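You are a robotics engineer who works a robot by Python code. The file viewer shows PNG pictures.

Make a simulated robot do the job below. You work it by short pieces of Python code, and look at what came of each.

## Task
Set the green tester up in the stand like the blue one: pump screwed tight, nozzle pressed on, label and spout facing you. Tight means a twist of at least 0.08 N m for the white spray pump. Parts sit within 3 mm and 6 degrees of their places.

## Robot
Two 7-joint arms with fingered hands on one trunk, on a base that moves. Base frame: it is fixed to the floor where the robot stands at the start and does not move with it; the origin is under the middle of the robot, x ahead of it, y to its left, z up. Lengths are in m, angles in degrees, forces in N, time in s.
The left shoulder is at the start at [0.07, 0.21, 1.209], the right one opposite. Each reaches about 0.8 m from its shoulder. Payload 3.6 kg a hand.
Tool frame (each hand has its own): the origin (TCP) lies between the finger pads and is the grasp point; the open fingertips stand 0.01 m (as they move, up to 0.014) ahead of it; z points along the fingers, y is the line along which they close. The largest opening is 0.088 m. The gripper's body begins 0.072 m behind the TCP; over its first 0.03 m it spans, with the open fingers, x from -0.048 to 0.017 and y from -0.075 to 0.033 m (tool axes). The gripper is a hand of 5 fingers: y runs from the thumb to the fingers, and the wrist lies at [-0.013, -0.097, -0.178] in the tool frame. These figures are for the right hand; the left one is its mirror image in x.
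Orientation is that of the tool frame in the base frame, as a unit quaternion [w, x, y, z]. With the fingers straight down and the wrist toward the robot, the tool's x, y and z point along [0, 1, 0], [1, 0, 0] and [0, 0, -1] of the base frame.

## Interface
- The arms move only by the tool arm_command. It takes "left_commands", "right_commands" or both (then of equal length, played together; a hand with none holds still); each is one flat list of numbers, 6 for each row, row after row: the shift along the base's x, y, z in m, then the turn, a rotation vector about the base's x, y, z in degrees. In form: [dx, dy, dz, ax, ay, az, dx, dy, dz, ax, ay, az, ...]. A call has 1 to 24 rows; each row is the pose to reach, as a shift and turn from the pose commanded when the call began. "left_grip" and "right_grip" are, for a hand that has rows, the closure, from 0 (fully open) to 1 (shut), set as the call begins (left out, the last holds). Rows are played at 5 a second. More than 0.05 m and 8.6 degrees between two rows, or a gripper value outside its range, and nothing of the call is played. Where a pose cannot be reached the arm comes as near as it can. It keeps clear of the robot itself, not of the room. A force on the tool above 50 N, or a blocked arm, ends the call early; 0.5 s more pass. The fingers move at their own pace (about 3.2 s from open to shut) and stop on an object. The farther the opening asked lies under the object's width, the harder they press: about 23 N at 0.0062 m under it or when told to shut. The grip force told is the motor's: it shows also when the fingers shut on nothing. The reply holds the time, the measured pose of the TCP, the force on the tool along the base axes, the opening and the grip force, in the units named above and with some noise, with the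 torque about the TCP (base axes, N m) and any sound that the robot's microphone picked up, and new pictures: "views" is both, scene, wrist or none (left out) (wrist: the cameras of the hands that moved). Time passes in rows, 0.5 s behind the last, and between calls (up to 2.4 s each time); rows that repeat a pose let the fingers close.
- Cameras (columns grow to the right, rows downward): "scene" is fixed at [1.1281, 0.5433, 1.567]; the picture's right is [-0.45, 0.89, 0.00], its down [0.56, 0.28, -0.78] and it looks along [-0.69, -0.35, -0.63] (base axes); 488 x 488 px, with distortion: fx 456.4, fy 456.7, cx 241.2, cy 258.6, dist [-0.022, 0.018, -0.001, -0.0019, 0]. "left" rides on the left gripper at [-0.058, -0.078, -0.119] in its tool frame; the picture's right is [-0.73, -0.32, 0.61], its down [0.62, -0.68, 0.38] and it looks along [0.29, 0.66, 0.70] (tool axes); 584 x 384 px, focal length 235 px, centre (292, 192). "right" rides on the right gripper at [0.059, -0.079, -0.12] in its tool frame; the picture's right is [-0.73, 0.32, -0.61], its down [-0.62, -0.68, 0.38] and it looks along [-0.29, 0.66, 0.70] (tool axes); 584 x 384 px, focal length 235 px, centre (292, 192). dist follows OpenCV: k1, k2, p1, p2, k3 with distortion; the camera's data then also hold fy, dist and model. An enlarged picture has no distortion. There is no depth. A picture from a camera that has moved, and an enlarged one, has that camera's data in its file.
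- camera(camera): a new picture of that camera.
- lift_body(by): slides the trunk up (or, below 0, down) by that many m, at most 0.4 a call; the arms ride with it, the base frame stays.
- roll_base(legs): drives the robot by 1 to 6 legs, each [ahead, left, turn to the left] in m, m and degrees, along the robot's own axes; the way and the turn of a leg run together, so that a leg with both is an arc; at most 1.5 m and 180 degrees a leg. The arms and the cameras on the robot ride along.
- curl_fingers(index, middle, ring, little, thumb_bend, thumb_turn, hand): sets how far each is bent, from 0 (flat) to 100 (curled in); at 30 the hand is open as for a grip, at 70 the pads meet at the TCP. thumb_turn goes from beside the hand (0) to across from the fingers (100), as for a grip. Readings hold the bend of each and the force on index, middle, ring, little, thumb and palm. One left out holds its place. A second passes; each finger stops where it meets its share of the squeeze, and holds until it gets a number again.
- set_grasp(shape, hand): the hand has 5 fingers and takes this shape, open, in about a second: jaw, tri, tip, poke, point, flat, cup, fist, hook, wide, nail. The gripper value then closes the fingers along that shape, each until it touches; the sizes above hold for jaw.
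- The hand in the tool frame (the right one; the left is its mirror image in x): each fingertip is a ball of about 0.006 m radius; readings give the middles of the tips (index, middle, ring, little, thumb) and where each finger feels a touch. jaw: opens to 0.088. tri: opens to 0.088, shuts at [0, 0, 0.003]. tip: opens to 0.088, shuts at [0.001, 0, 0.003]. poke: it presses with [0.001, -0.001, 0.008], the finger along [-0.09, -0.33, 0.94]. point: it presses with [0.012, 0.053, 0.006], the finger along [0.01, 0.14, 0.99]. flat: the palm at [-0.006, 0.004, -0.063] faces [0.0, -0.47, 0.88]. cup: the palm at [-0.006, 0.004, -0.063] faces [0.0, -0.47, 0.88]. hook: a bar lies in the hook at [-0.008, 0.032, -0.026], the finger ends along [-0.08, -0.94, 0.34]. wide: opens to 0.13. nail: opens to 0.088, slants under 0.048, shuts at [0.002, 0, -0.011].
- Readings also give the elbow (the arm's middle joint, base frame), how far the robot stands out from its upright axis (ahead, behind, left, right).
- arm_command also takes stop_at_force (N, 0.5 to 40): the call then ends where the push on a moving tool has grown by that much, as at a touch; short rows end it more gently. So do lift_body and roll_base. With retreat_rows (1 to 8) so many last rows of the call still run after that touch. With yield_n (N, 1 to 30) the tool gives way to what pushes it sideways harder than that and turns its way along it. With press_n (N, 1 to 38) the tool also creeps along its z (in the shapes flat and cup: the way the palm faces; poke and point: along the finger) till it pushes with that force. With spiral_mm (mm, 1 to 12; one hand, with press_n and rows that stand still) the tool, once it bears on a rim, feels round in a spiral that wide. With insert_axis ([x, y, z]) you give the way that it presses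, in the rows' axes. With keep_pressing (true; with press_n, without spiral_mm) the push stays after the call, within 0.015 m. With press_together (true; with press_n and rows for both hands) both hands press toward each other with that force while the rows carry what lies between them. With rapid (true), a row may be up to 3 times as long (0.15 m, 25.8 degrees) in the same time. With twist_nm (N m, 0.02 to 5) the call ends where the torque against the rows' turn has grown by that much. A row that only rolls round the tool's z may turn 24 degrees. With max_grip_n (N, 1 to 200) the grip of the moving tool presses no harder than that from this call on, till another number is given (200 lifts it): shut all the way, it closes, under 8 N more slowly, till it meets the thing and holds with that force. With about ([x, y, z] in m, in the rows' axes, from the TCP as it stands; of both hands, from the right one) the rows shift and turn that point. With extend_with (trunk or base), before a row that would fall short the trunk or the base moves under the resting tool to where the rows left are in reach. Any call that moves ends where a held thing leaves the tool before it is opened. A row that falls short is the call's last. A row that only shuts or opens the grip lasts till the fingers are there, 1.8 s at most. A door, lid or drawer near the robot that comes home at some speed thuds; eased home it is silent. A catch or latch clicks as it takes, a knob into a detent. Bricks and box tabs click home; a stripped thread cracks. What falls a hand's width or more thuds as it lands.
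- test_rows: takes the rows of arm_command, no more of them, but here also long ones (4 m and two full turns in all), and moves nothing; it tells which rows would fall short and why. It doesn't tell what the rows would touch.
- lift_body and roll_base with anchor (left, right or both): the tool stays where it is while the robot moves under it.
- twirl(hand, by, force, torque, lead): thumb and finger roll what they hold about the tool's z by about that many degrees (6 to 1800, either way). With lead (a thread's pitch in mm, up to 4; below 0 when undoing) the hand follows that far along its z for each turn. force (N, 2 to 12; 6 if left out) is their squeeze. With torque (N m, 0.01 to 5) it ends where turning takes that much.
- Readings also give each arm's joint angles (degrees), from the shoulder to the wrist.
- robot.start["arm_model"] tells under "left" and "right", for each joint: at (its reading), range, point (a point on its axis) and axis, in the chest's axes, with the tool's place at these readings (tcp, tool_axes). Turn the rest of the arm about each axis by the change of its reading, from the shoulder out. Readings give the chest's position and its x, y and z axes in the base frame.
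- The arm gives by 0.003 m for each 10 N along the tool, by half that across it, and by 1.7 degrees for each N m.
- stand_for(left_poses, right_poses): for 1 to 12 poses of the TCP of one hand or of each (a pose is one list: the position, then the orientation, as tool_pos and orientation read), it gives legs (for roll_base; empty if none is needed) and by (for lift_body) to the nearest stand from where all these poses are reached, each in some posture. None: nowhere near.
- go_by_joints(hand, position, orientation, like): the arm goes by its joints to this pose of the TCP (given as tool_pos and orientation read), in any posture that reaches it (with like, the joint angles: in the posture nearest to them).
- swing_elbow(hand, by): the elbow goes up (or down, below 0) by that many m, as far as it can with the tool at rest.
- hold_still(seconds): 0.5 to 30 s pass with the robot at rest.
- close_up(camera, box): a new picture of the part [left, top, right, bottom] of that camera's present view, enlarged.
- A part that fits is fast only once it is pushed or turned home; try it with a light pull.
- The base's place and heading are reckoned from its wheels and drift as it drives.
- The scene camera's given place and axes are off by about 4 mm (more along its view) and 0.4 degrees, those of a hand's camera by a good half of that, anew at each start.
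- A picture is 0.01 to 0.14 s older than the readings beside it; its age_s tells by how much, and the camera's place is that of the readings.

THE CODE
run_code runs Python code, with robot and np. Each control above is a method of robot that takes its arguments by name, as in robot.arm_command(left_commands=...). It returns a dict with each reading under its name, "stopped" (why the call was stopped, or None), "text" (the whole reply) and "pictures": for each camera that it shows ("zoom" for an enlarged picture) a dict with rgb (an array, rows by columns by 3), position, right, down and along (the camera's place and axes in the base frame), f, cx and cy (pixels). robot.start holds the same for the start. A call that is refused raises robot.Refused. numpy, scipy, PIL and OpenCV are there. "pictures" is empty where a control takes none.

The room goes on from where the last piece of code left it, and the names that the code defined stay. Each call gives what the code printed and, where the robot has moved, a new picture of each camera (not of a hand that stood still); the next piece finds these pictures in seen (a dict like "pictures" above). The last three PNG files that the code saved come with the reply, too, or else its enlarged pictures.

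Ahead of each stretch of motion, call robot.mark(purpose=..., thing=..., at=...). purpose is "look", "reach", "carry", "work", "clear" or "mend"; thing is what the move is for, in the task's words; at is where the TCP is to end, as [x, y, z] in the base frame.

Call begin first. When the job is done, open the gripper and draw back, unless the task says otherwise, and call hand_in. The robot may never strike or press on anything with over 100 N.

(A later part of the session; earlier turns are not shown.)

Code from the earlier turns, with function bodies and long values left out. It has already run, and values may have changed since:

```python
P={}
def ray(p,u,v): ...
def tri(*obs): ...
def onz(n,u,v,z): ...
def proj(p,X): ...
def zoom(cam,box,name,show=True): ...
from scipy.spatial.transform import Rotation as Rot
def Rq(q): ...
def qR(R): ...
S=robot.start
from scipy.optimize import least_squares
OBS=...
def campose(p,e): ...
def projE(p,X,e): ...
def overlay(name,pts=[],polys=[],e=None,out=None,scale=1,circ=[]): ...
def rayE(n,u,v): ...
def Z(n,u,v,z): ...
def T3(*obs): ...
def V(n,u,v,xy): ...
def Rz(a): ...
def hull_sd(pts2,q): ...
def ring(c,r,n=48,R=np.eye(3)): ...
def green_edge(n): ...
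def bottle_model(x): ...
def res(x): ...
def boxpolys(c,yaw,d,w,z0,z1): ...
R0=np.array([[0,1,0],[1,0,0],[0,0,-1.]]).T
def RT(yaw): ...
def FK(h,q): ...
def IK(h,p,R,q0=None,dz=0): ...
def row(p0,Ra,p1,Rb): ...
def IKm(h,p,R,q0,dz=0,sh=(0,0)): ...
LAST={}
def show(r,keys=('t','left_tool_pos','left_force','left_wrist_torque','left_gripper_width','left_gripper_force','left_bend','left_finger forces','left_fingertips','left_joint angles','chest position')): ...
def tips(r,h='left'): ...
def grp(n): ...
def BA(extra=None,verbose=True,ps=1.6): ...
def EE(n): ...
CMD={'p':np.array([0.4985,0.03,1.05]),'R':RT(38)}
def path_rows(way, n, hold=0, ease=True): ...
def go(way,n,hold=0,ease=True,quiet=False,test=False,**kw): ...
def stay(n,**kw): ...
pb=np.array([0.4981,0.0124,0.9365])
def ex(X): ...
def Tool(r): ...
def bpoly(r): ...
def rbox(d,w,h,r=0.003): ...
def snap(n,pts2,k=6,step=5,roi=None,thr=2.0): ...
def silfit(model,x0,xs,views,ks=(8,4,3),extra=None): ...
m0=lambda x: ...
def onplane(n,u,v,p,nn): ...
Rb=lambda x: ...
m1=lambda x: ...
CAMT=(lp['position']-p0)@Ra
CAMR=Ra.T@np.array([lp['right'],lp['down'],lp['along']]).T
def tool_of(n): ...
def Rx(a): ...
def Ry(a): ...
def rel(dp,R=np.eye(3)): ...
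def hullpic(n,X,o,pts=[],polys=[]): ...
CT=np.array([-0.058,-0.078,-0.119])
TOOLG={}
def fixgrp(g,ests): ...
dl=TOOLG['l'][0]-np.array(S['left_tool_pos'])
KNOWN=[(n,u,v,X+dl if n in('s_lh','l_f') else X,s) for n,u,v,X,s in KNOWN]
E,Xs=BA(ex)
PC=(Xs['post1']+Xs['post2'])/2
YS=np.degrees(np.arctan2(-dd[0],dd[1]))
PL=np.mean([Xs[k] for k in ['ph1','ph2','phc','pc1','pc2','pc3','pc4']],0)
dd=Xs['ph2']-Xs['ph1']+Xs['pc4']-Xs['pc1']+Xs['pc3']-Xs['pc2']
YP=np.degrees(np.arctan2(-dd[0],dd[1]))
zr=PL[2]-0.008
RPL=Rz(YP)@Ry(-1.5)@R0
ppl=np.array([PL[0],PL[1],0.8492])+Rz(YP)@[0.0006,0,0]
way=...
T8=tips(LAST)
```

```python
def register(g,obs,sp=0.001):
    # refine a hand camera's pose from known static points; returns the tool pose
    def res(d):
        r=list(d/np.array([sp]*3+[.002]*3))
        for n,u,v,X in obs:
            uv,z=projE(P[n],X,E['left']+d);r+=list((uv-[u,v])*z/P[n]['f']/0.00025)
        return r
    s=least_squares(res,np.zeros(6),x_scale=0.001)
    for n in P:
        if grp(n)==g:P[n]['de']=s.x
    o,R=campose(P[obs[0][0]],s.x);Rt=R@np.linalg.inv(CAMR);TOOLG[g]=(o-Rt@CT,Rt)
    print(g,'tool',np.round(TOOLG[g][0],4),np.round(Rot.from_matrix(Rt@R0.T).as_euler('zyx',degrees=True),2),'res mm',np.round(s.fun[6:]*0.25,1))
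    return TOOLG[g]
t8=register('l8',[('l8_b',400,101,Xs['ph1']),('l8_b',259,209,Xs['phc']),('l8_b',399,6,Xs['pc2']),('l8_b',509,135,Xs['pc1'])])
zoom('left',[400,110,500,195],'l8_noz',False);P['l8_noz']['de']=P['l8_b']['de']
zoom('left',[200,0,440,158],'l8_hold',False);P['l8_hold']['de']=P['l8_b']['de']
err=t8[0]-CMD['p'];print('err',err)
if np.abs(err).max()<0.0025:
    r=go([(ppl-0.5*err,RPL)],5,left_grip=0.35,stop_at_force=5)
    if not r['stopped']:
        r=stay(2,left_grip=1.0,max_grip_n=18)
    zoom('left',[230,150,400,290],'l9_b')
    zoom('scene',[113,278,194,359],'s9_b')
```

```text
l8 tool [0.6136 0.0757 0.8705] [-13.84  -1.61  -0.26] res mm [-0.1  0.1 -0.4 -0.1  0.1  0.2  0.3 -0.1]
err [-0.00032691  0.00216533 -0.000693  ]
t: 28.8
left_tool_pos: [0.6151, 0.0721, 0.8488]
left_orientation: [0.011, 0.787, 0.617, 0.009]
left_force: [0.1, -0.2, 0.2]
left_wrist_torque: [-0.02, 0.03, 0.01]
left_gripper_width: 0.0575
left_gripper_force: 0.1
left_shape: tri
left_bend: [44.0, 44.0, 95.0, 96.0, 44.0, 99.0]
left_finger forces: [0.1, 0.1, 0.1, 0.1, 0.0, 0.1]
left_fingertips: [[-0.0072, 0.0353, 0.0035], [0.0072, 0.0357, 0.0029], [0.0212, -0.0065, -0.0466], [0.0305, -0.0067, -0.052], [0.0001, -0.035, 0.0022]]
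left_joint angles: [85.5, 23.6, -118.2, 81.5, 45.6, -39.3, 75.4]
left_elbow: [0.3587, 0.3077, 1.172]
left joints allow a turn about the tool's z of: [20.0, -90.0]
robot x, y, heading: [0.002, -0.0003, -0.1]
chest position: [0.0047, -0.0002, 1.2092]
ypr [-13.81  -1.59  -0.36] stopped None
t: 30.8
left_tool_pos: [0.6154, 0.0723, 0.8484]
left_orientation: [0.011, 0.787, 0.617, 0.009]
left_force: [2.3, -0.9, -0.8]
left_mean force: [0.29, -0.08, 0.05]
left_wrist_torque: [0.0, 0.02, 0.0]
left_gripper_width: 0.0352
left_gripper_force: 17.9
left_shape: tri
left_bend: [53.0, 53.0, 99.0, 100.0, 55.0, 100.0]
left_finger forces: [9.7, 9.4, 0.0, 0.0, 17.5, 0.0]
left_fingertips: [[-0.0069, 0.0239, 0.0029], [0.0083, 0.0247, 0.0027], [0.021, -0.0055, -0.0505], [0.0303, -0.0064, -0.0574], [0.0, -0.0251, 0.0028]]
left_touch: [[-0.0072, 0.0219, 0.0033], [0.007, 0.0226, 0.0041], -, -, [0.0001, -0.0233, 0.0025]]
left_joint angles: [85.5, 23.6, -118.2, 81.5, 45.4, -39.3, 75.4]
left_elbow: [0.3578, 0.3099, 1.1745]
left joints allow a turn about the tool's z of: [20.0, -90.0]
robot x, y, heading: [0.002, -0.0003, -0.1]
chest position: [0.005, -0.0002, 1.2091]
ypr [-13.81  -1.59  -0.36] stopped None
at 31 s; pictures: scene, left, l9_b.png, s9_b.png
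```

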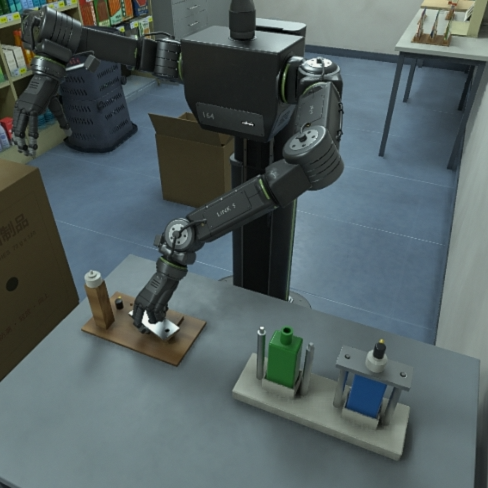

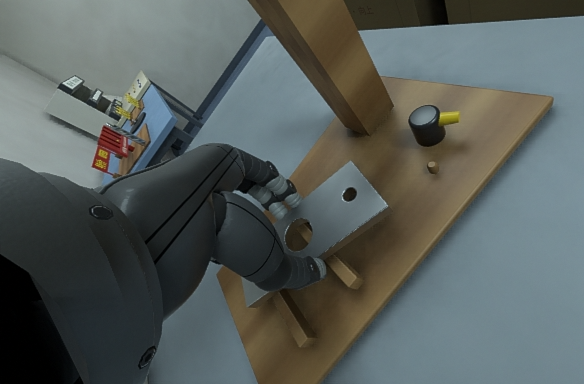

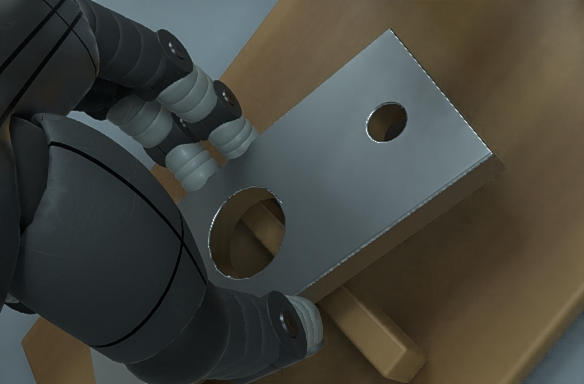

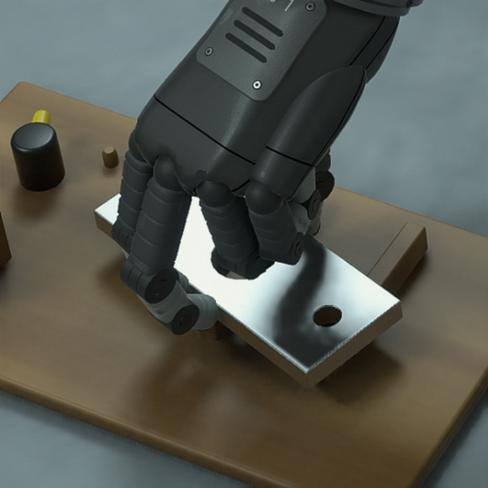

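```python
zoom('left',[395,90,495,180],'l9_noz',False)
zoom('left',[215,260,330,355],'l9_d',False)
G9=dict(LAST);G9['cmd']=CMD['p'].copy()
NECK=V('s8_c',264,152,PC);print('neck',NECK,PC)
RPS=Rz(YS-0.2)@Ry(-1.5)@R0
pt=np.array([PC[0]+0.001,PC[1]-0.0022,1.011])
robot.mark(purpose='carry',thing='plate of the stand',at=[float(pt[0]),float(pt[1]),0.98])
c=CMD['p'].copy()
way=[(c+[0,0.002,0.03],RPL),([0.618,0.16,0.985],Rz(-7)@Ry(-1.5)@R0),([0.628,0.28,1.035],Rz(0)@Ry(-1.5)@R0),(pt+[0,-0.012,0.02],RPS),(pt,RPS)]
go(way,20,test=True)
r=go(way,20,hold=2)
zoom('left',[230,150,400,290],'l10_b')
zoom('scene',[243,295,324,376],'s10_b')
zoom('left',[200,170,480,354],'l10_c')
```

```text
neck [0.6355 0.3809 0.9965] [0.63576367 0.38022386 0.98276489]
every row is in reach
left fingertips at the last pose, as now bent (base frame): [[0.661, 0.372, 1.008], [0.661, 0.387, 1.008], [0.628, 0.399, 1.061], [0.626, 0.407, 1.067], [0.611, 0.376, 1.007]]
t: 35.9
left_tool_pos: [0.6366, 0.3777, 1.0091]
left_orientation: [0.009, 0.687, 0.727, 0.01]
left_force: [0.7, -0.1, -1.1]
left_mean force: [-0.02, -0.07, -1.43]
left_wrist_torque: [-0.03, 0.03, -0.01]
left_gripper_width: 0.0346
left_gripper_force: 17.6
left_shape: tri
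left_bend: [53.0, 54.0, 100.0, 100.0, 55.0, 100.0]
left_finger forces: [7.9, 9.9, 0.0, 0.0, 17.9, 0.1]
left_fingertips: [[-0.0069, 0.0239, 0.0029], [0.0078, 0.0233, 0.0033], [0.0205, -0.0039, -0.0558], [0.0309, -0.0044, -0.0591], [0.0001, -0.0265, 0.0026]]
left_touch: [[-0.0081, 0.0205, 0.0029], [0.0075, 0.0211, 0.0033], -, -, [0.0008, -0.023, 0.0023]]
left_joint angles: [106.9, 57.2, -119.5, 81.0, 79.9, -42.4, 34.9]
left_elbow: [0.2534, 0.4541, 1.2486]
left joints allow a turn about the tool's z of: [70.0, -90.0]
robot x, y, heading: [0.002, -0.0003, -0.1]
chest position: [0.0035, 0.0, 1.2083]
ypr [ 3.24 -1.54  0.12] stopped None
at 36 s; pictures: scene, left, l10_b.png, s10_b.png, l10_c.png
```

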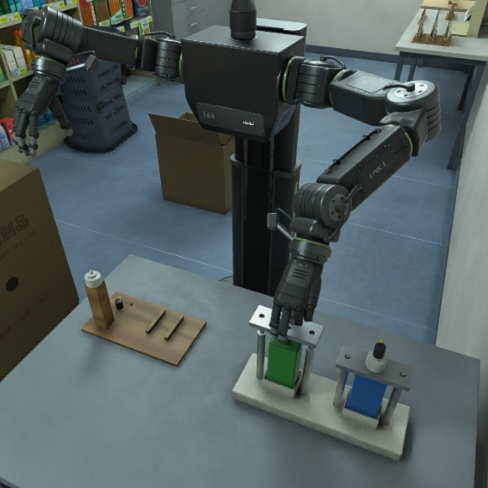

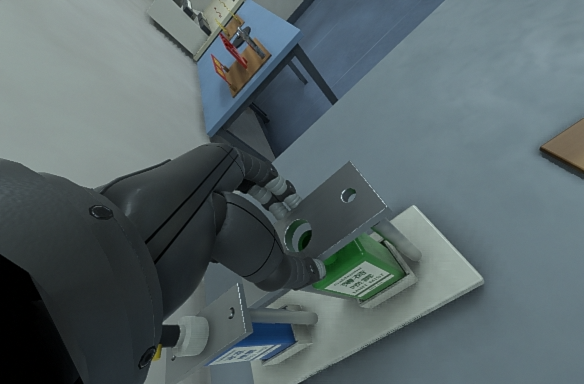

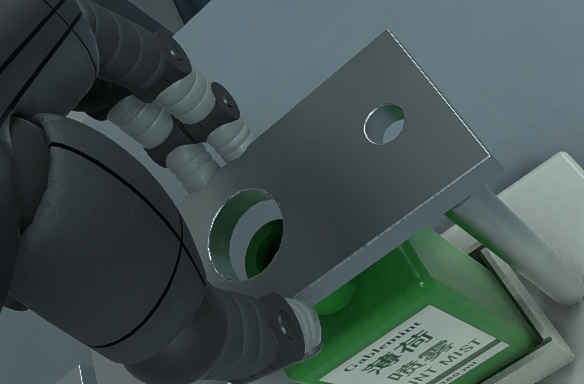

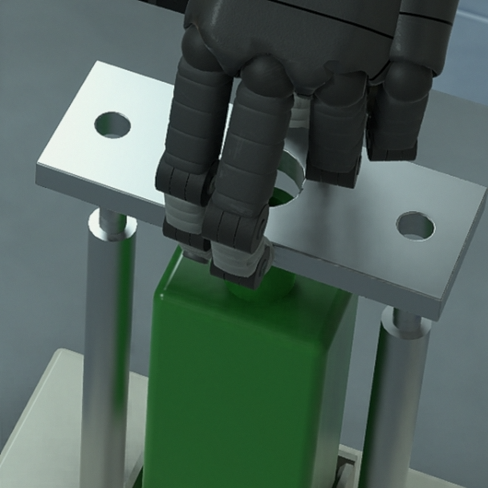

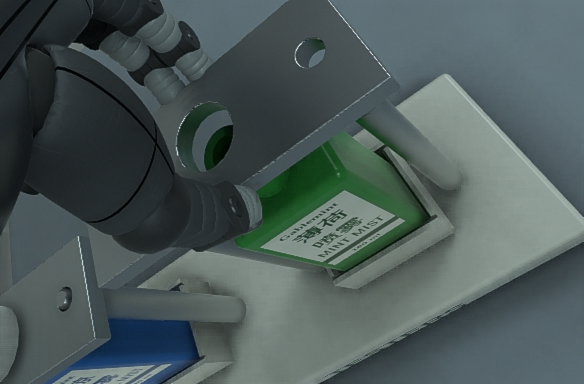

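```python
G10=dict(LAST)
fixgrp('l10',[LAST['left_tool_pos'],CMD['p']])
print(T3(('l4_c',456,206),('l_pocket',366,253),('l10_c',453,229)),T3(('l4_c',192,365),('l_pocket',249,349),('l10_c',358,289)))
print(T3(('s_blue',85,71),('l10_c',97,339),('l3_stand',204,213)),T3(('s_blue',53,163),('l10_c',79,236),('l3_stand',252,126)))
B1=T3(('s_blue',85,71),('l3_stand',204,213))[0];B2=T3(('s_blue',53,163),('l3_stand',252,126))[0];print(B1,B2)
K1=Z('l4_c',456,206,0.8458);K2=Z('l4_c',192,365,0.8458);print(K1,K2)
register('l10',[('l10_c',97,339,B1),('l10_c',79,236,B2),('l10_c',453,229,K1),('l10_c',358,289,K2)])
PM={'h1':[0,-0.044,0],'h2':[0,0.044,0],'hc':[0,0,0],'c1':[-0.0217,-0.0577,0],'c2':[0.0217,-0.0577,0],'c3':[0.0217,0.0577,0],'c4':[-0.0217,0.0577,0]}
def platefit(obs,z0):
    def res(x):
        r=[]
        for n,k,u,v in obs:
            uv,z=projE(P[n],Rb(x)@PM[k]+x[:3],EE(n));r+=list((uv-[u,v])*z/P[n]['f']*1000)
        return r
    s=least_squares(res,[PC[0],PC[1],z0,3,0,0],x_scale=[.001]*3+[1]*3);print('plate',np.round(s.x,4),np.round(s.fun,1));return s.x
xp=platefit([('l10_b','h1',384,124),('l10_b','hc',246,235),('l10_b','c2',388,29),('l10_b','c1',490,156),('s10_b','h1',112.5,125.5),('s10_b','h2',415.5,226),('s10_b','c1',98,60),('s10_b','c2',36.5,163),('s10_b','c3',442,301)],1.01)
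print(PC,YS,NECK)
print('hole dia',np.linalg.norm(Z('s10_b',94,125.5,xp[2])-Z('s10_b',131,125.5,xp[2])),'pin',np.linalg.norm(Z('s8_c',99,158,0.975)-Z('s8_c',127,158,0.975)),'centre hole',np.linalg.norm(Z('s_plate',197,223,0.85)-Z('s_plate',276,223,0.85)))
```

```text
(array([0.6139, 0.3488, 0.8512]), [0.9, 0.8, 0.9]) (array([0.6101, 0.4087, 0.8495]), [0.3, 0.8, 0.5])
(array([0.6092, 0.4709, 0.9809]), [0.5, 0.9, 0.8]) (array([0.6524, 0.4734, 0.9809]), [0.4, 0.5, 0.5])
[0.6097 0.4715 0.9815] [0.6527 0.4737 0.9813]
[0.6146 0.3485 0.8458] [0.611  0.4097 0.8458]
l10 tool [0.6362 0.377  1.0128] [ 3.01 -1.41  0.27] res mm [-0.5 -0.5  0.1  0.4  0.9  0.4 -0.6 -0.3]
plate [ 0.6367  0.3791  1.0119  3.0349  0.0364 -0.8839] [-0.1  0.5 -0.   0.2 -0.7  0.8 -0.5  0.1 -0.2 -0.1 -0.5  0.  -0.6  0.  -0.1 -0.1 -0.7 -0.3]
[0.63576367 0.38022386 0.98276489] 3.397413593641108 [0.6355 0.3809 0.9965]
hole dia 0.01033102124671129 pin 0.008095060222135474 centre hole 0.024285180666406423
at 36 s; pictures: none, as the robot has not moved
```

```python
zoom('left',[185,275,290,344],'l10_d',False);zoom('left',[340,245,431,315],'l10_e',False);zoom('left',[255,205,346,265],'l10_f',False)
fixgrp('l10',[LAST['left_tool_pos'],CMD['p']])
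overlay('l10_d',out='a');overlay('l10_e',out='b');overlay('l10_f',out='c',polys=[ring(NECK,0.0101),ring(NECK,0.0062)])
print(projE(P['l10_d'],np.array([B1,B2]),E['left'])[0],projE(P['l10_e'],np.array([K1,K2]),E['left'])[0])
for z in(1.009,1.0105,1.012): print(z,Z('s10_b',112.5,125.5,z),Z('s10_b',415.5,226,z),Z('s10_b',98,60,z),Z('s10_b',36.5,163,z),Z('s10_b',442,301,z))
print(Xs['post1'],Xs['post2'])
```

```text
[[330.25927717 315.85033715]
 [288.06714434  43.3244094 ]] [[476.09816585 194.18288969]
 [214.64797948 348.83148086]]
1.009 [0.6359 0.334  1.009 ] [0.6322 0.4229 1.009 ] [0.6143 0.3193 1.009 ] [0.6584 0.3213 1.009 ] [0.6536 0.4382 1.009 ]
1.0105 [0.6372 0.3346 1.0105] [0.6335 0.4233 1.0105] [0.6157 0.3199 1.0105] [0.6596 0.3219 1.0105] [0.6549 0.4385 1.0105]
1.012 [0.6385 0.3351 1.012 ] [0.6348 0.4236 1.012 ] [0.617  0.3205 1.012 ] [0.6609 0.3225 1.012 ] [0.6561 0.4388 1.012 ]
[0.63837724 0.33619897 0.98275682] [0.6331501  0.42424876 0.98277296]
at 36 s; pictures: a.png, b.png, c.png
```

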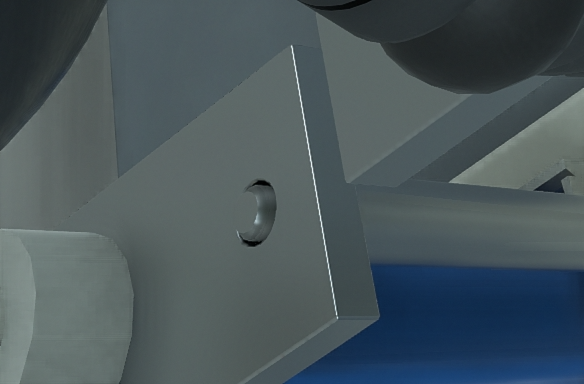

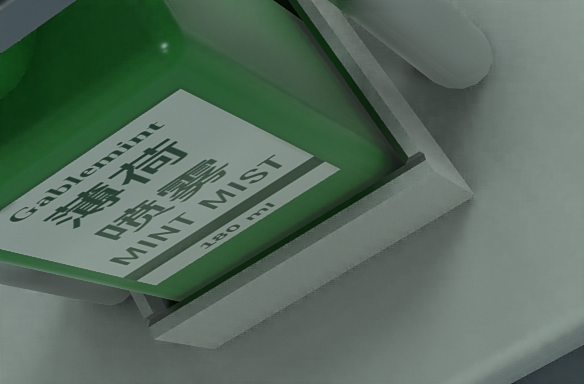

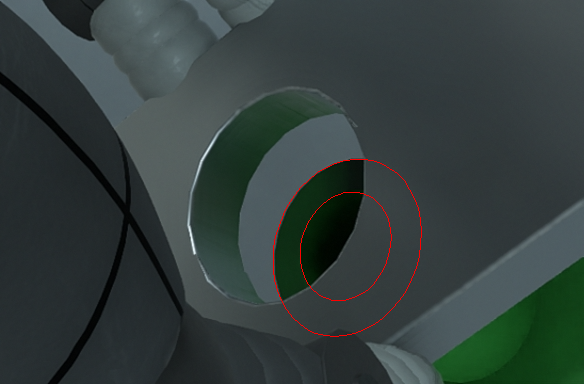

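```python
for n in P:
    if grp(n)=='l10': P[n]['de']=np.zeros(6)
xp=platefit([('l10_b','h1',384,124),('l10_b','hc',246,235),('l10_b','c2',388,29),('l10_b','c1',490,156),('s10_b','h1',112.5,125.5),('s10_b','h2',415.5,226),('s10_b','c1',98,60),('s10_b','c2',36.5,163),('s10_b','c3',442,301)],1.01)
print(T3(('l10_b',384,124),('s10_b',112.5,125.5)),T3(('l10_b',388,29),('s10_b',36.5,163)),T3(('l10_b',490,156),('s10_b',98,60)))
for n in ['s_pocket','s4_b','s8_c','s10_b']: print(n,P[n]['f'],P[n]['cx'],P[n]['cy'],np.round(projE(P[n],np.array([Xs['post1'],Xs['post2'],Xs['post1']-[0,0,0.0113],Xs['post2']-[0,0,0.0113]]),E['scene'])[0],1).tolist())
overlay('s10_b',polys=[ring(Xs['post1']-[0,0,0.0113],0.007),ring(Xs['post2']-[0,0,0.0113],0.007)]+[np.array([PM[k] for k in('c1','c2','c3','c4','c1')])@Rb(xp).T+xp[:3]]+[ring(Rb(xp)@PM[k]+xp[:3],0.005) for k in('h1','h2')],scale=2,out='a')
```

```text
plate [ 0.6362  0.3793  1.0114  3.0921  0.4771 -0.9894] [ 0.2  0.1 -0.3  0.1 -0.1 -0.   0.1 -0.2  0.2  0.  -0.1  0.1 -0.2 -0.   0.4  0.1 -0.3 -0.1]
(array([0.6387, 0.3354, 1.0123]), [0.1, 0.1]) (array([0.661 , 0.3227, 1.0121]), [0.2, 0.2]) (array([0.6175, 0.3208, 1.0125]), [0.0, 0.0])
s_pocket 2731.4 -10.7 -379.7 [[112.8, 35.0], [408.6, 131.1], [111.7, 61.4], [404.6, 157.6]]
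s4_b 2731.4 -10.7 -379.7 [[112.8, 35.0], [408.6, 131.1], [111.7, 61.4], [404.6, 157.6]]
s8_c 2734.2 -10.7 -277.9 [[113.0, 137.2], [409.0, 233.5], [111.8, 163.7], [405.0, 259.9]]
s10_b 2737.1 -10.9 -218.3 [[112.9, 197.3], [409.3, 293.6], [111.7, 223.7], [405.3, 320.1]]
at 36 s; pictures: a.png
```

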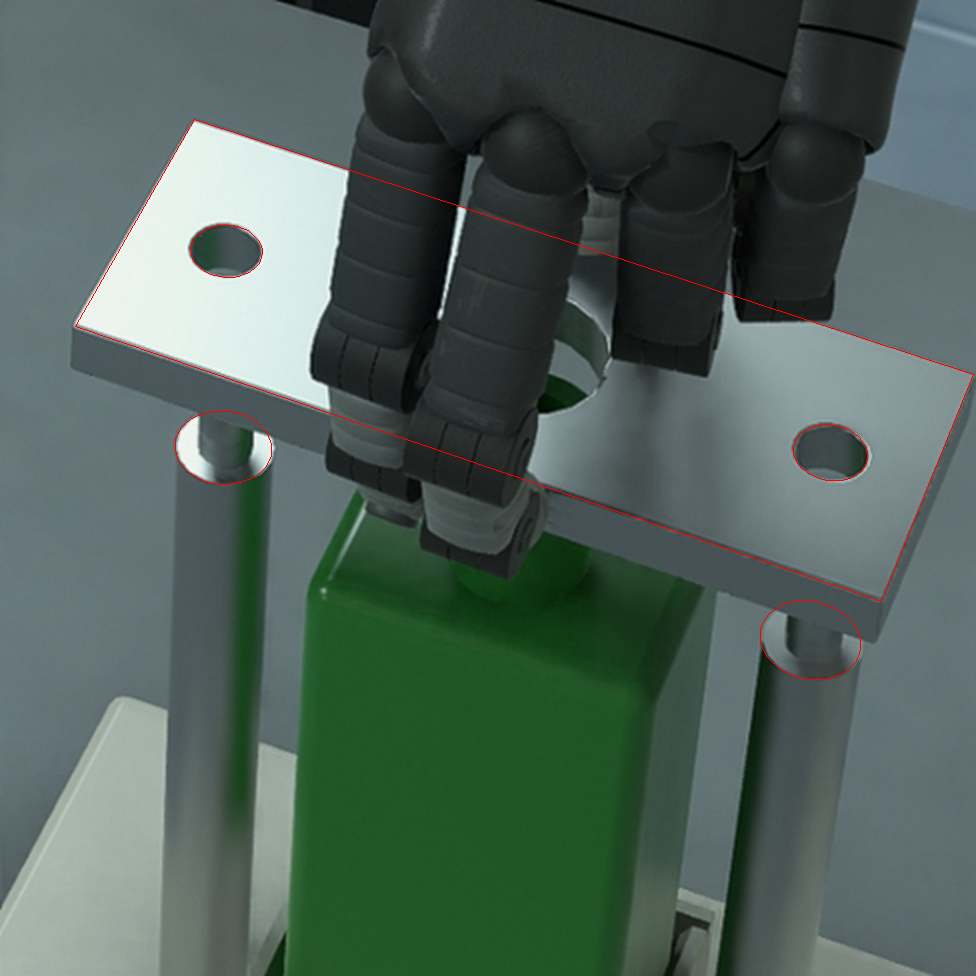

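```python
Rc=Rx(0.9)@Ry(-0.4)@Rz(0.35)
r=go([rel([-0.0004,0.001,-0.005],Rc),rel([-0.0004,0.001,-0.034],Rc)],9,hold=2,stop_at_force=4)
zoom('left',[230,150,400,290],'l11_b')
zoom('scene',[243,305,324,386],'s11_b')
```

```text
t: 38.6
left_tool_pos: [0.6362, 0.3792, 0.9788]
left_orientation: [0.01, 0.683, 0.73, 0.017]
left_force: [-1.2, 1.2, 0.5]
left_mean force: [0.12, 0.75, 2.61]
left_wrist_torque: [0.0, 0.04, -0.01]
left_gripper_width: 0.0347
left_gripper_force: 18.1
left_shape: tri
left_bend: [54.0, 54.0, 100.0, 100.0, 55.0, 100.0]
left_finger forces: [7.9, 9.1, 0.0, 0.0, 17.8, 0.0]
left_fingertips: [[-0.0069, 0.0239, 0.0029], [0.0078, 0.0233, 0.0033], [0.0205, -0.0039, -0.0558], [0.0309, -0.0044, -0.0591], [0.0, -0.0271, 0.0029]]
left_touch: [[-0.0078, 0.0203, 0.0023], [0.0071, 0.021, 0.0031], -, -, [-0.0008, -0.0229, 0.0028]]
left_joint angles: [103.0, 56.8, -119.9, 80.7, 75.4, -38.7, 39.0]
left_elbow: [0.2567, 0.4546, 1.2378]
left joints allow a turn about the tool's z of: [70.0, -90.0]
robot x, y, heading: [0.002, -0.0003, -0.1]
chest position: [0.003, -0.0001, 1.2083]
stopped in row 11 (left hand): the force on the tool changed by as much as was asked; the commanded pose now lies on the row's line, as far along as the tool got
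ypr [ 3.82 -2.17  0.64] stopped stopped in row 11 (left hand): the force on the tool changed by as much as was asked; the commanded pose now lies on the row's line, as far along as the tool got
at 39 s; pictures: scene, left, l11_b.png, s11_b.png
```

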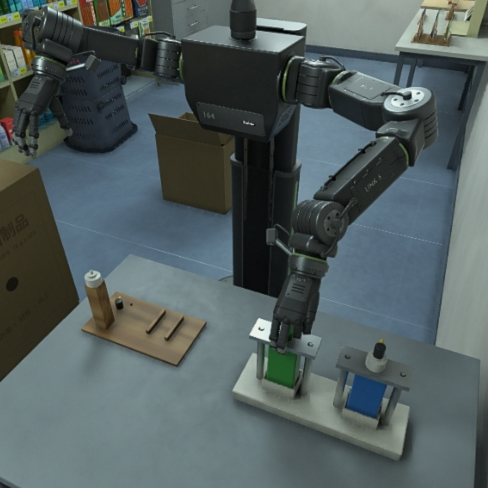

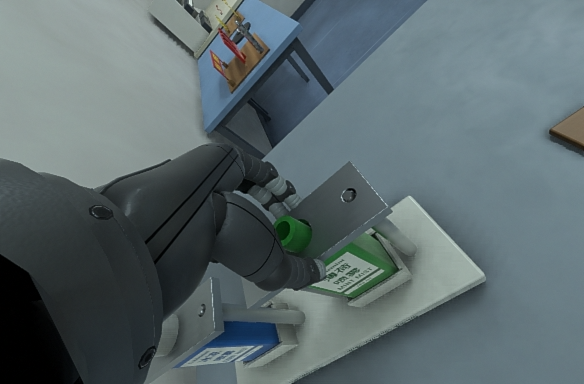

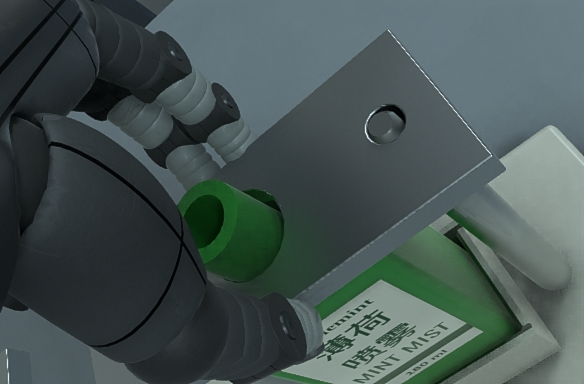

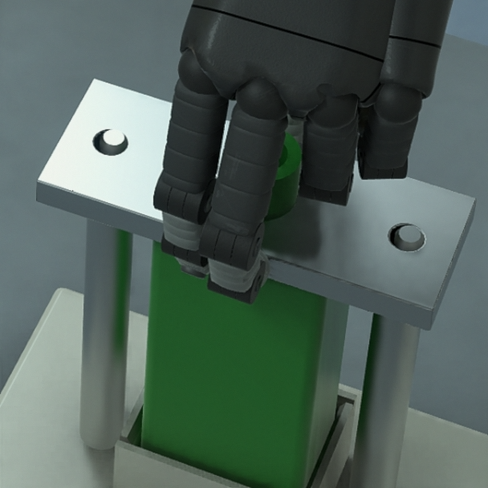

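```python
cyl=lambda x: np.vstack([ring([x[0],x[1],x[2]],x[4]),ring([x[0],x[1],x[3]],x[4])])
xc,Q,m=silfit(cyl,[0.6542,-0.029,0.95,0.968,0.016],[.001]*5,{n:None for n in['s_pump','l_pump','r_pump','l2_pump','l3_pump']},ks=(14,8,4,3))
print('collar',np.round(xc,4),m,Xs['pump_top'])
xn,Q,m=silfit(cyl,[0.6009,-0.0318,0.833,0.8492,0.008],[.001]*5,{n:None for n in['s_pump','l_pump','r_pump','l2_noz','l3_noz']},ks=(10,6,4,3))
print('nozzle',np.round(xn,4),m,Xs['noz_top'],Xs['spout'])
xbc,Q,m=silfit(cyl,[0.6279,0.5308,0.982,1.0,0.016],[.001]*5,{n:None for n in['s_blue','l_blue','l3_stand']},ks=(10,6,4,3))
print('blue collar',np.round(xbc,4),m,Xs['blue_top'])
pt_=Xs['pump_top']
overlay('l2_pump',e=EE('l2_pump'),polys=[ring([xc[0],xc[1],z],r_) for z,r_ in[(xc[2],xc[4]),(xc[3],xc[4]),(xc[3]+0.0045,0.009),(pt_[2],0.002)]],out='a')
overlay('l3_stand',e=EE('l3_stand'),polys=[ring([xbc[0],xbc[1],z],r_) for z,r_ in[(xbc[2],xbc[4]),(xbc[3],xbc[4])]],out='b',scale=2)
overlay('l9_noz',out='c')
```

```text
collar [ 0.6544 -0.0288  0.9486  0.9669  0.0153] 0.13456785405923288 [ 0.65415626 -0.02901576  0.98093827]
nozzle [ 0.6009 -0.0318  0.8287  0.8486  0.0083] 0.07855279010026459 [ 0.60090622 -0.03183183  0.84979362] [ 0.58744491 -0.03989268  0.84127369]
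blue collar [0.6276 0.5306 0.9834 1.0016 0.0153] 0.11312169171805722 [0.62787913 0.53084196 1.02746537]
at 39 s; pictures: a.png, b.png, c.png
```

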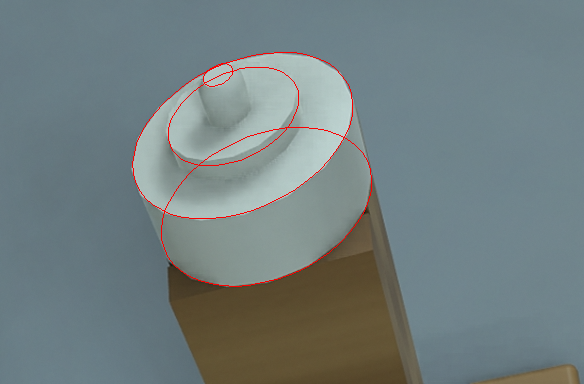

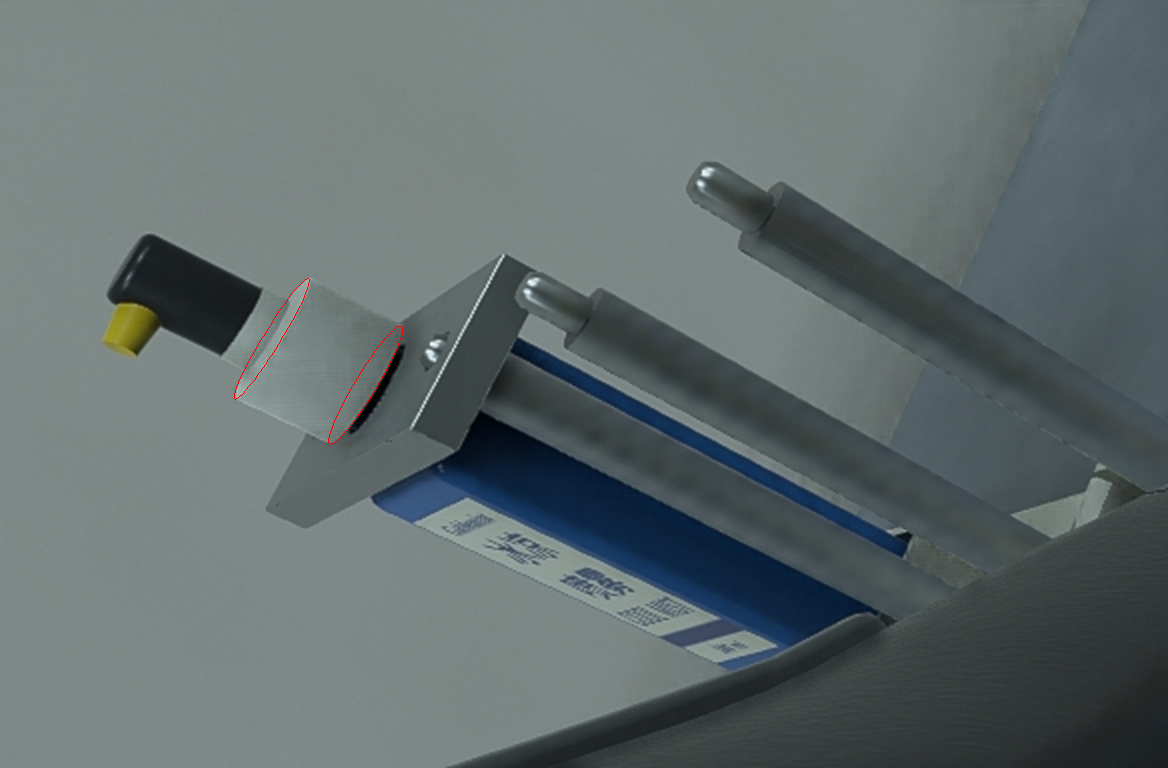

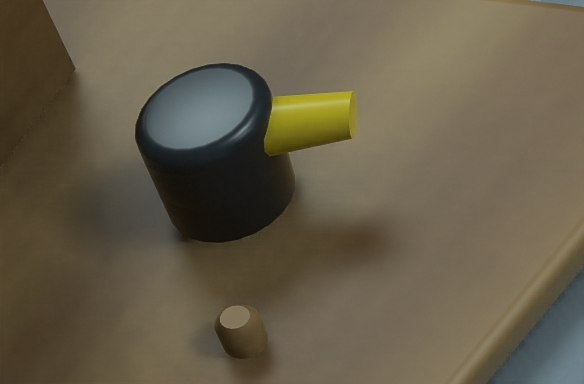

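```python
CMD['p']=np.array([0.6363,0.3791,0.9785]);CMD['R']=Rc@RPS
robot.mark(purpose='clear',thing='plate of the stand',at=[0.636,0.379,1.03])
r=stay(1,left_grip=0.27,quiet=True)
PU=np.array([0.6543,-0.0289,0.9615])
robot.mark(purpose='reach',thing='white spray pump',at=list(map(float,PU)))
way=[([0.6363,0.379,1.02],RT(3.2)),([0.637,0.34,1.05],RT(1)),([0.648,0.1,1.055],RT(-10)),(PU+[0,0.012,0.07],RT(-15)),(PU+[0,0,0.055],RT(-15))]
go(way,17,test=True)
r=go(way,17,quiet=True)
r=robot.set_grasp(shape='tip',hand='left');show(r)
zoom('left',[240,170,420,310],'l12_b',False)
zoom('scene',[243,305,324,386],'s12_b')
fixgrp('l12',[LAST['left_tool_pos'],CMD['p']])
overlay('l12_b',polys=[ring([xc[0],xc[1],z],r_) for z,r_ in[(xc[2],xc[4]),(xc[3],xc[4]),(pt_[2],0.002)]],out='a')
```

```text
40.5 [0.6365, 0.3793, 0.9786] [-1.0, -0.1, 0.1] 0.0631 None
every row is in reach
left fingertips at the last pose, as now bent (base frame): [[0.69, -0.045, 1.014], [0.694, -0.031, 1.014], [0.654, -0.007, 1.063], [0.655, 0.004, 1.069], [0.617, -0.019, 1.014]]
45.4 [0.6559, -0.028, 1.016] [-0.7, -0.5, -0.3] 0.0631 None
t: 46.3
left_tool_pos: [0.6557, -0.0277, 1.0163]
left_orientation: [0.005, 0.793, 0.609, 0.0]
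left_force: [-0.5, 0.6, 0.2]
left_wrist_torque: [0.04, -0.04, -0.01]
left_gripper_width: 0.0841
left_gripper_force: 0.0
left_shape: tip
left_bend: [32.0, 90.0, 95.0, 96.0, 30.0, 97.0]
left_finger forces: [0.0, 0.0, 0.0, 0.1, 0.1, 0.0]
left_fingertips: [[0.0004, 0.0461, 0.003], [0.0078, -0.002, -0.0346], [0.0207, -0.0056, -0.0471], [0.0303, -0.0065, -0.0522], [0.0003, -0.0503, 0.0005]]
left_joint angles: [101.3, 8.3, -112.2, 67.7, 77.7, -49.5, 55.0]
left_elbow: [0.372, 0.2285, 1.2599]
robot x, y, heading: [0.002, -0.0003, -0.1]
chest position: [0.0031, -0.0006, 1.2083]
ypr [-14.96  -0.35  -0.45] stopped None
at 46 s; pictures: scene, left, s12_b.png, a.png
```

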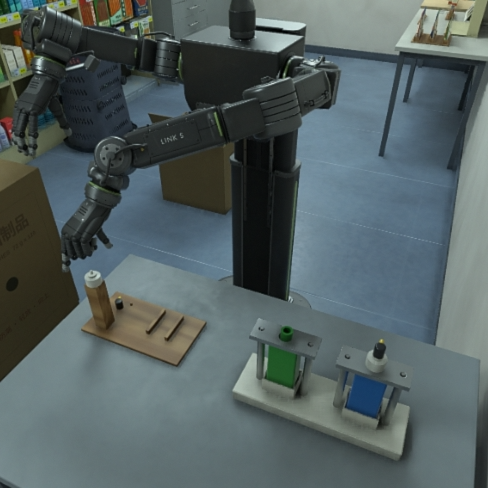

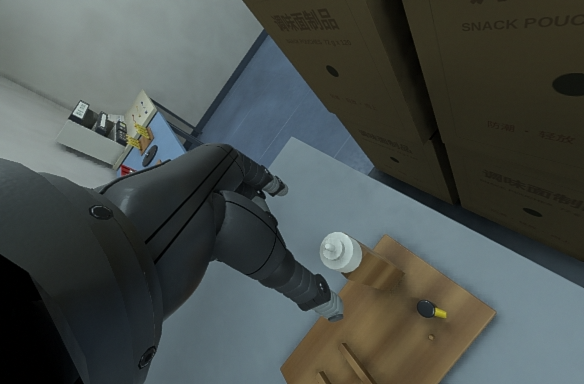

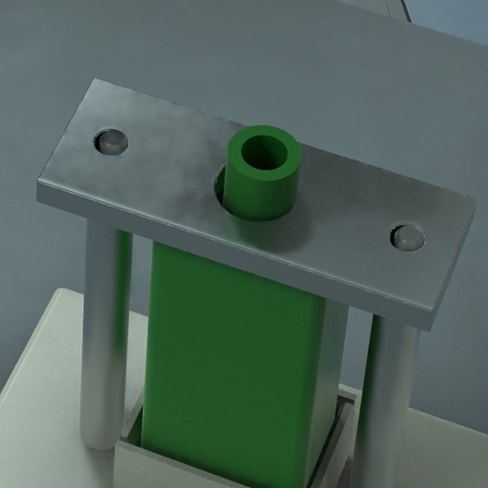

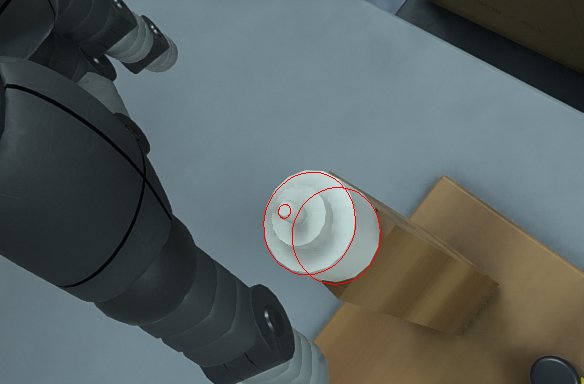

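```python
zoom('left',[395,280,486,340],'l12_noz',False);fixgrp('l12',[LAST['left_tool_pos'],CMD['p']])
RPU=Rx(0.3)@Ry(0.25)@RT(-15)
pg=PU+[-0.0005,-0.0006,-0.0003]
r=go([(pg,RPU)],7,left_grip=0.4,quiet=True)
if not r['stopped']:
    r=stay(2,left_grip=1.0,max_grip_n=12)
zoom('left',[240,170,400,300],'l13_b')
zoom('scene',[55,235,136,316],'s13_b')
zoom('right',[70,110,220,235],'r13_b')
```

```text
48.2 [0.6546, -0.0269, 0.9611] [0.8, 0.6, -0.9] 0.0534 None
t: 50.7
left_tool_pos: [0.6546, -0.027, 0.961]
left_orientation: [0.003, 0.793, 0.609, 0.0]
left_force: [-0.2, 0.9, -0.1]
left_mean force: [0.25, -0.02, 0.09]
left_wrist_torque: [0.0, -0.01, 0.02]
left_gripper_width: 0.0231
left_gripper_force: 11.9
left_shape: tip
left_bend: [59.0, 99.0, 100.0, 100.0, 58.0, 100.0]
left_finger forces: [11.8, 0.0, 0.1, 0.0, 11.5, 0.1]
left_fingertips: [[-0.0002, 0.0168, 0.0022], [0.0067, -0.0033, -0.0466], [0.0208, -0.0048, -0.0533], [0.0307, -0.0059, -0.0568], [0.0004, -0.02, 0.002]]
left_touch: [[-0.0008, 0.0137, 0.0031], -, -, -, [-0.0008, -0.017, 0.0023]]
left_joint angles: [95.5, 7.2, -113.8, 66.0, 72.2, -46.1, 58.2]
left_elbow: [0.3767, 0.222, 1.2271]
left joints allow a turn about the tool's z of: [60.0, -60.0]
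robot x, y, heading: [0.002, -0.0003, -0.1]
chest position: [0.0032, -0.0006, 1.2083]
ypr [-14.95  -0.21  -0.27] stopped None
at 51 s; pictures: scene, left, l13_b.png, s13_b.png, r13_b.png
```

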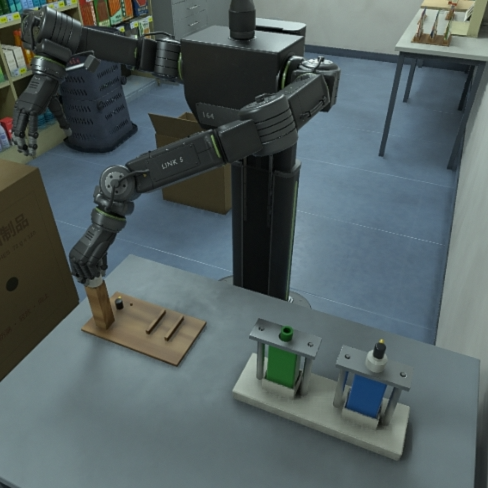

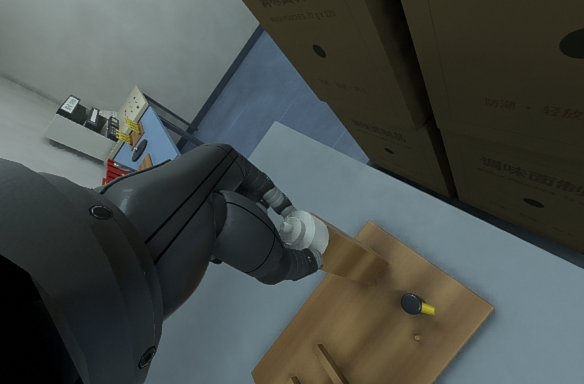

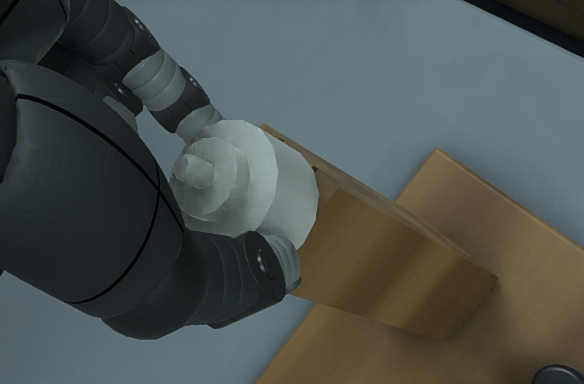

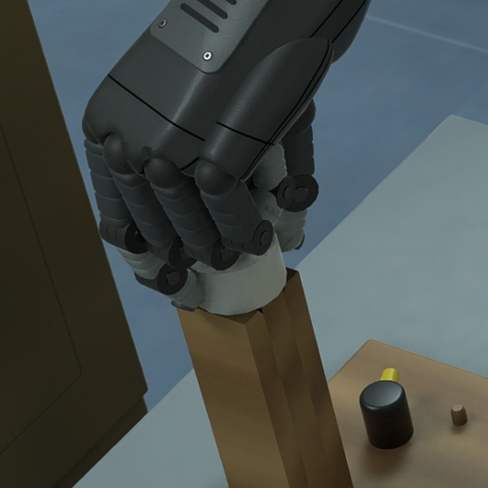

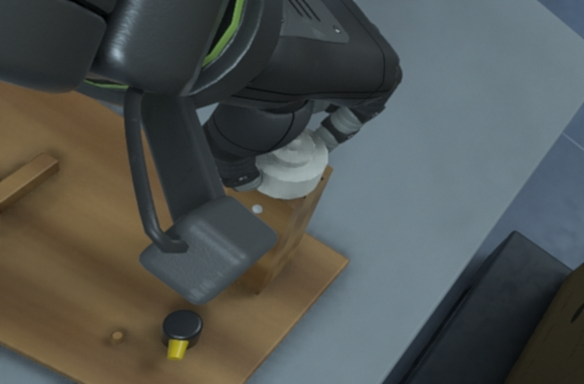

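```python
robot.mark(purpose='carry',thing='white spray pump',at=[0.6355,0.3809,1.003])
go([rel([0,0,0.135])],10,test=True)
r=go([rel([0,0,0.135])],10)
zoom('left',[240,170,400,300],'l14_b')
zoom('scene',[25,180,145,300],'s14_b')
zoom('right',[70,90,290,235],'r14_b')
fixgrp('l14',[LAST['left_tool_pos'],CMD['p']])
```

```text
every row is in reach
left fingertips at the last pose, as now bent (base frame): [[0.671, -0.034, 1.093], [0.653, -0.022, 1.143], [0.655, -0.008, 1.149], [0.657, 0.002, 1.154], [0.635, -0.024, 1.094]]
t: 53.2
left_tool_pos: [0.6555, -0.0293, 1.0958]
left_orientation: [0.003, 0.793, 0.609, 0.0]
left_force: [0.7, -0.4, 0.3]
left_wrist_torque: [0.0, -0.01, -0.02]
left_gripper_width: 0.0231
left_gripper_force: 12.1
left_shape: tip
left_bend: [59.0, 100.0, 100.0, 100.0, 58.0, 100.0]
left_finger forces: [11.6, 0.0, 0.1, 0.1, 11.6, 0.1]
left_fingertips: [[-0.0002, 0.0168, 0.0022], [0.0067, -0.0018, -0.0485], [0.021, -0.0048, -0.0551], [0.0315, -0.0037, -0.0595], [0.0004, -0.02, 0.002]]
left_touch: [[0.0003, 0.0142, 0.0034], -, -, -, [0.0002, -0.0162, 0.0022]]
left_joint angles: [107.6, 8.4, -107.3, 65.9, 84.9, -56.7, 48.3]
left_elbow: [0.368, 0.2292, 1.2969]
left joints allow a turn about the tool's z of: [60.0, -60.0]
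robot x, y, heading: [0.002, -0.0003, -0.1]
chest position: [0.003, -0.0006, 1.2081]
ypr [-14.95  -0.21  -0.27] stopped None
at 53 s; pictures: scene, left, l14_b.png, s14_b.png, r14_b.png
```

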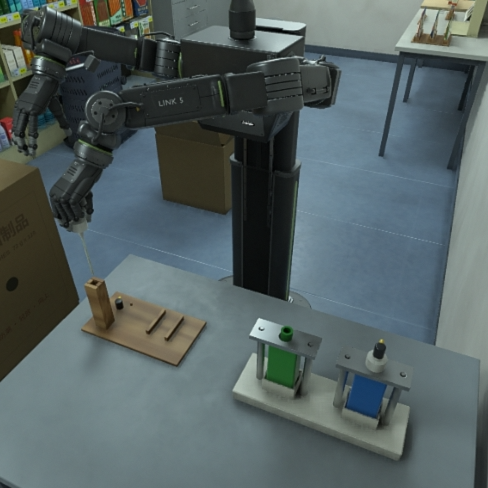

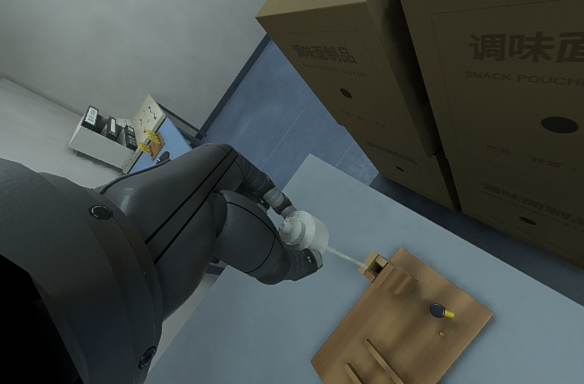

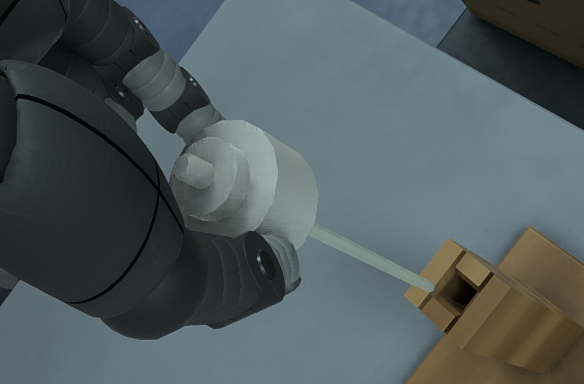

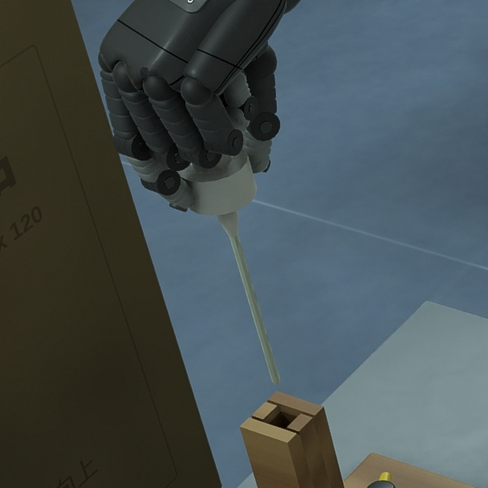

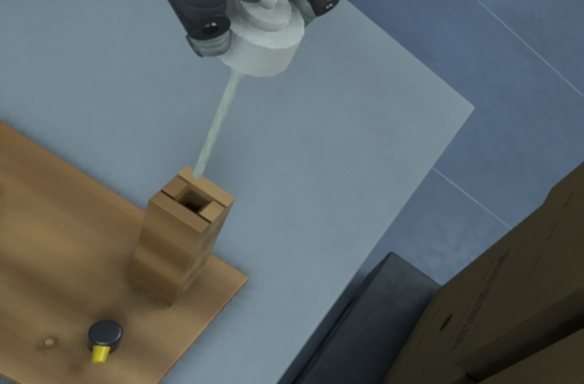

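```python
tip,e_=T3(('l14_b',431,288),('s14_b',275,381),('r14_b',196,175));print(tip,e_)
t14,R14=TOOLG['l14'];TIP=(tip-t14)@R14;print('tip in tool',TIP)
RPN=RT(3)
pn=np.array([NECK[0],NECK[1],NECK[2]+0.011])-RPN@TIP;print(pn)
if np.linalg.norm(TIP[:2])<0.008:
    way=[([0.652,0.05,1.125],RT(-11)),([0.642,0.25,pn[2]+0.022],RT(-2)),(pn+[0,-0.012,0.014],RPN),(pn,RPN)]
    go(way,17,test=True)
    r=go(way,17,hold=2)
    zoom('left',[270,195,400,290],'l15_b')
    zoom('scene',[235,235,350,350],'s15_b')
    zoom('scene',[262,302,312,352],'s15_c')
    fixgrp('l15',[LAST['left_tool_pos'],CMD['p']])
```

```text
[ 0.6532 -0.0277  0.9721] [0.6, 0.8, 1.2]
tip in tool [ 0.00195218 -0.00211536  0.12398591]
[0.63771463 0.37906121 1.13148591]
every row is in reach
left fingertips at the last pose, as now bent (base frame): [[0.655, 0.38, 1.129], [0.636, 0.386, 1.18], [0.633, 0.4, 1.186], [0.632, 0.41, 1.19], [0.618, 0.378, 1.129]]
t: 57.8
left_tool_pos: [0.6393, 0.3795, 1.1316]
left_orientation: [0.007, 0.688, 0.726, 0.0]
left_force: [-0.7, -1.3, -0.5]
left_mean force: [-0.06, 0.22, -0.15]
left_wrist_torque: [0.01, 0.01, -0.01]
left_gripper_width: 0.0226
left_gripper_force: 12.3
left_shape: tip
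left_bend: [59.0, 100.0, 100.0, 100.0, 58.0, 100.0]
left_finger forces: [11.7, 0.1, 0.1, 0.1, 11.7, 0.1]
left_fingertips: [[-0.0002, 0.0168, 0.0022], [0.0067, -0.0018, -0.0485], [0.021, -0.0048, -0.0551], [0.0315, -0.0037, -0.0595], [0.0004, -0.02, 0.002]]
left_touch: [[0.0006, 0.0139, 0.0038], -, -, -, [-0.0002, -0.0157, 0.0017]]
left_joint angles: [114.5, 56.0, -109.2, 75.7, 88.3, -59.5, 24.6]
left_elbow: [0.2528, 0.4476, 1.282]
left joints allow a turn about the tool's z of: [60.0, -70.0]
robot x, y, heading: [0.002, -0.0003, -0.1]
chest position: [0.0043, 0.0014, 1.2082]
ypr [ 3.08 -0.58 -0.55] stopped None
at 58 s; pictures: scene, left, l15_b.png, s15_b.png, s15_c.png
```

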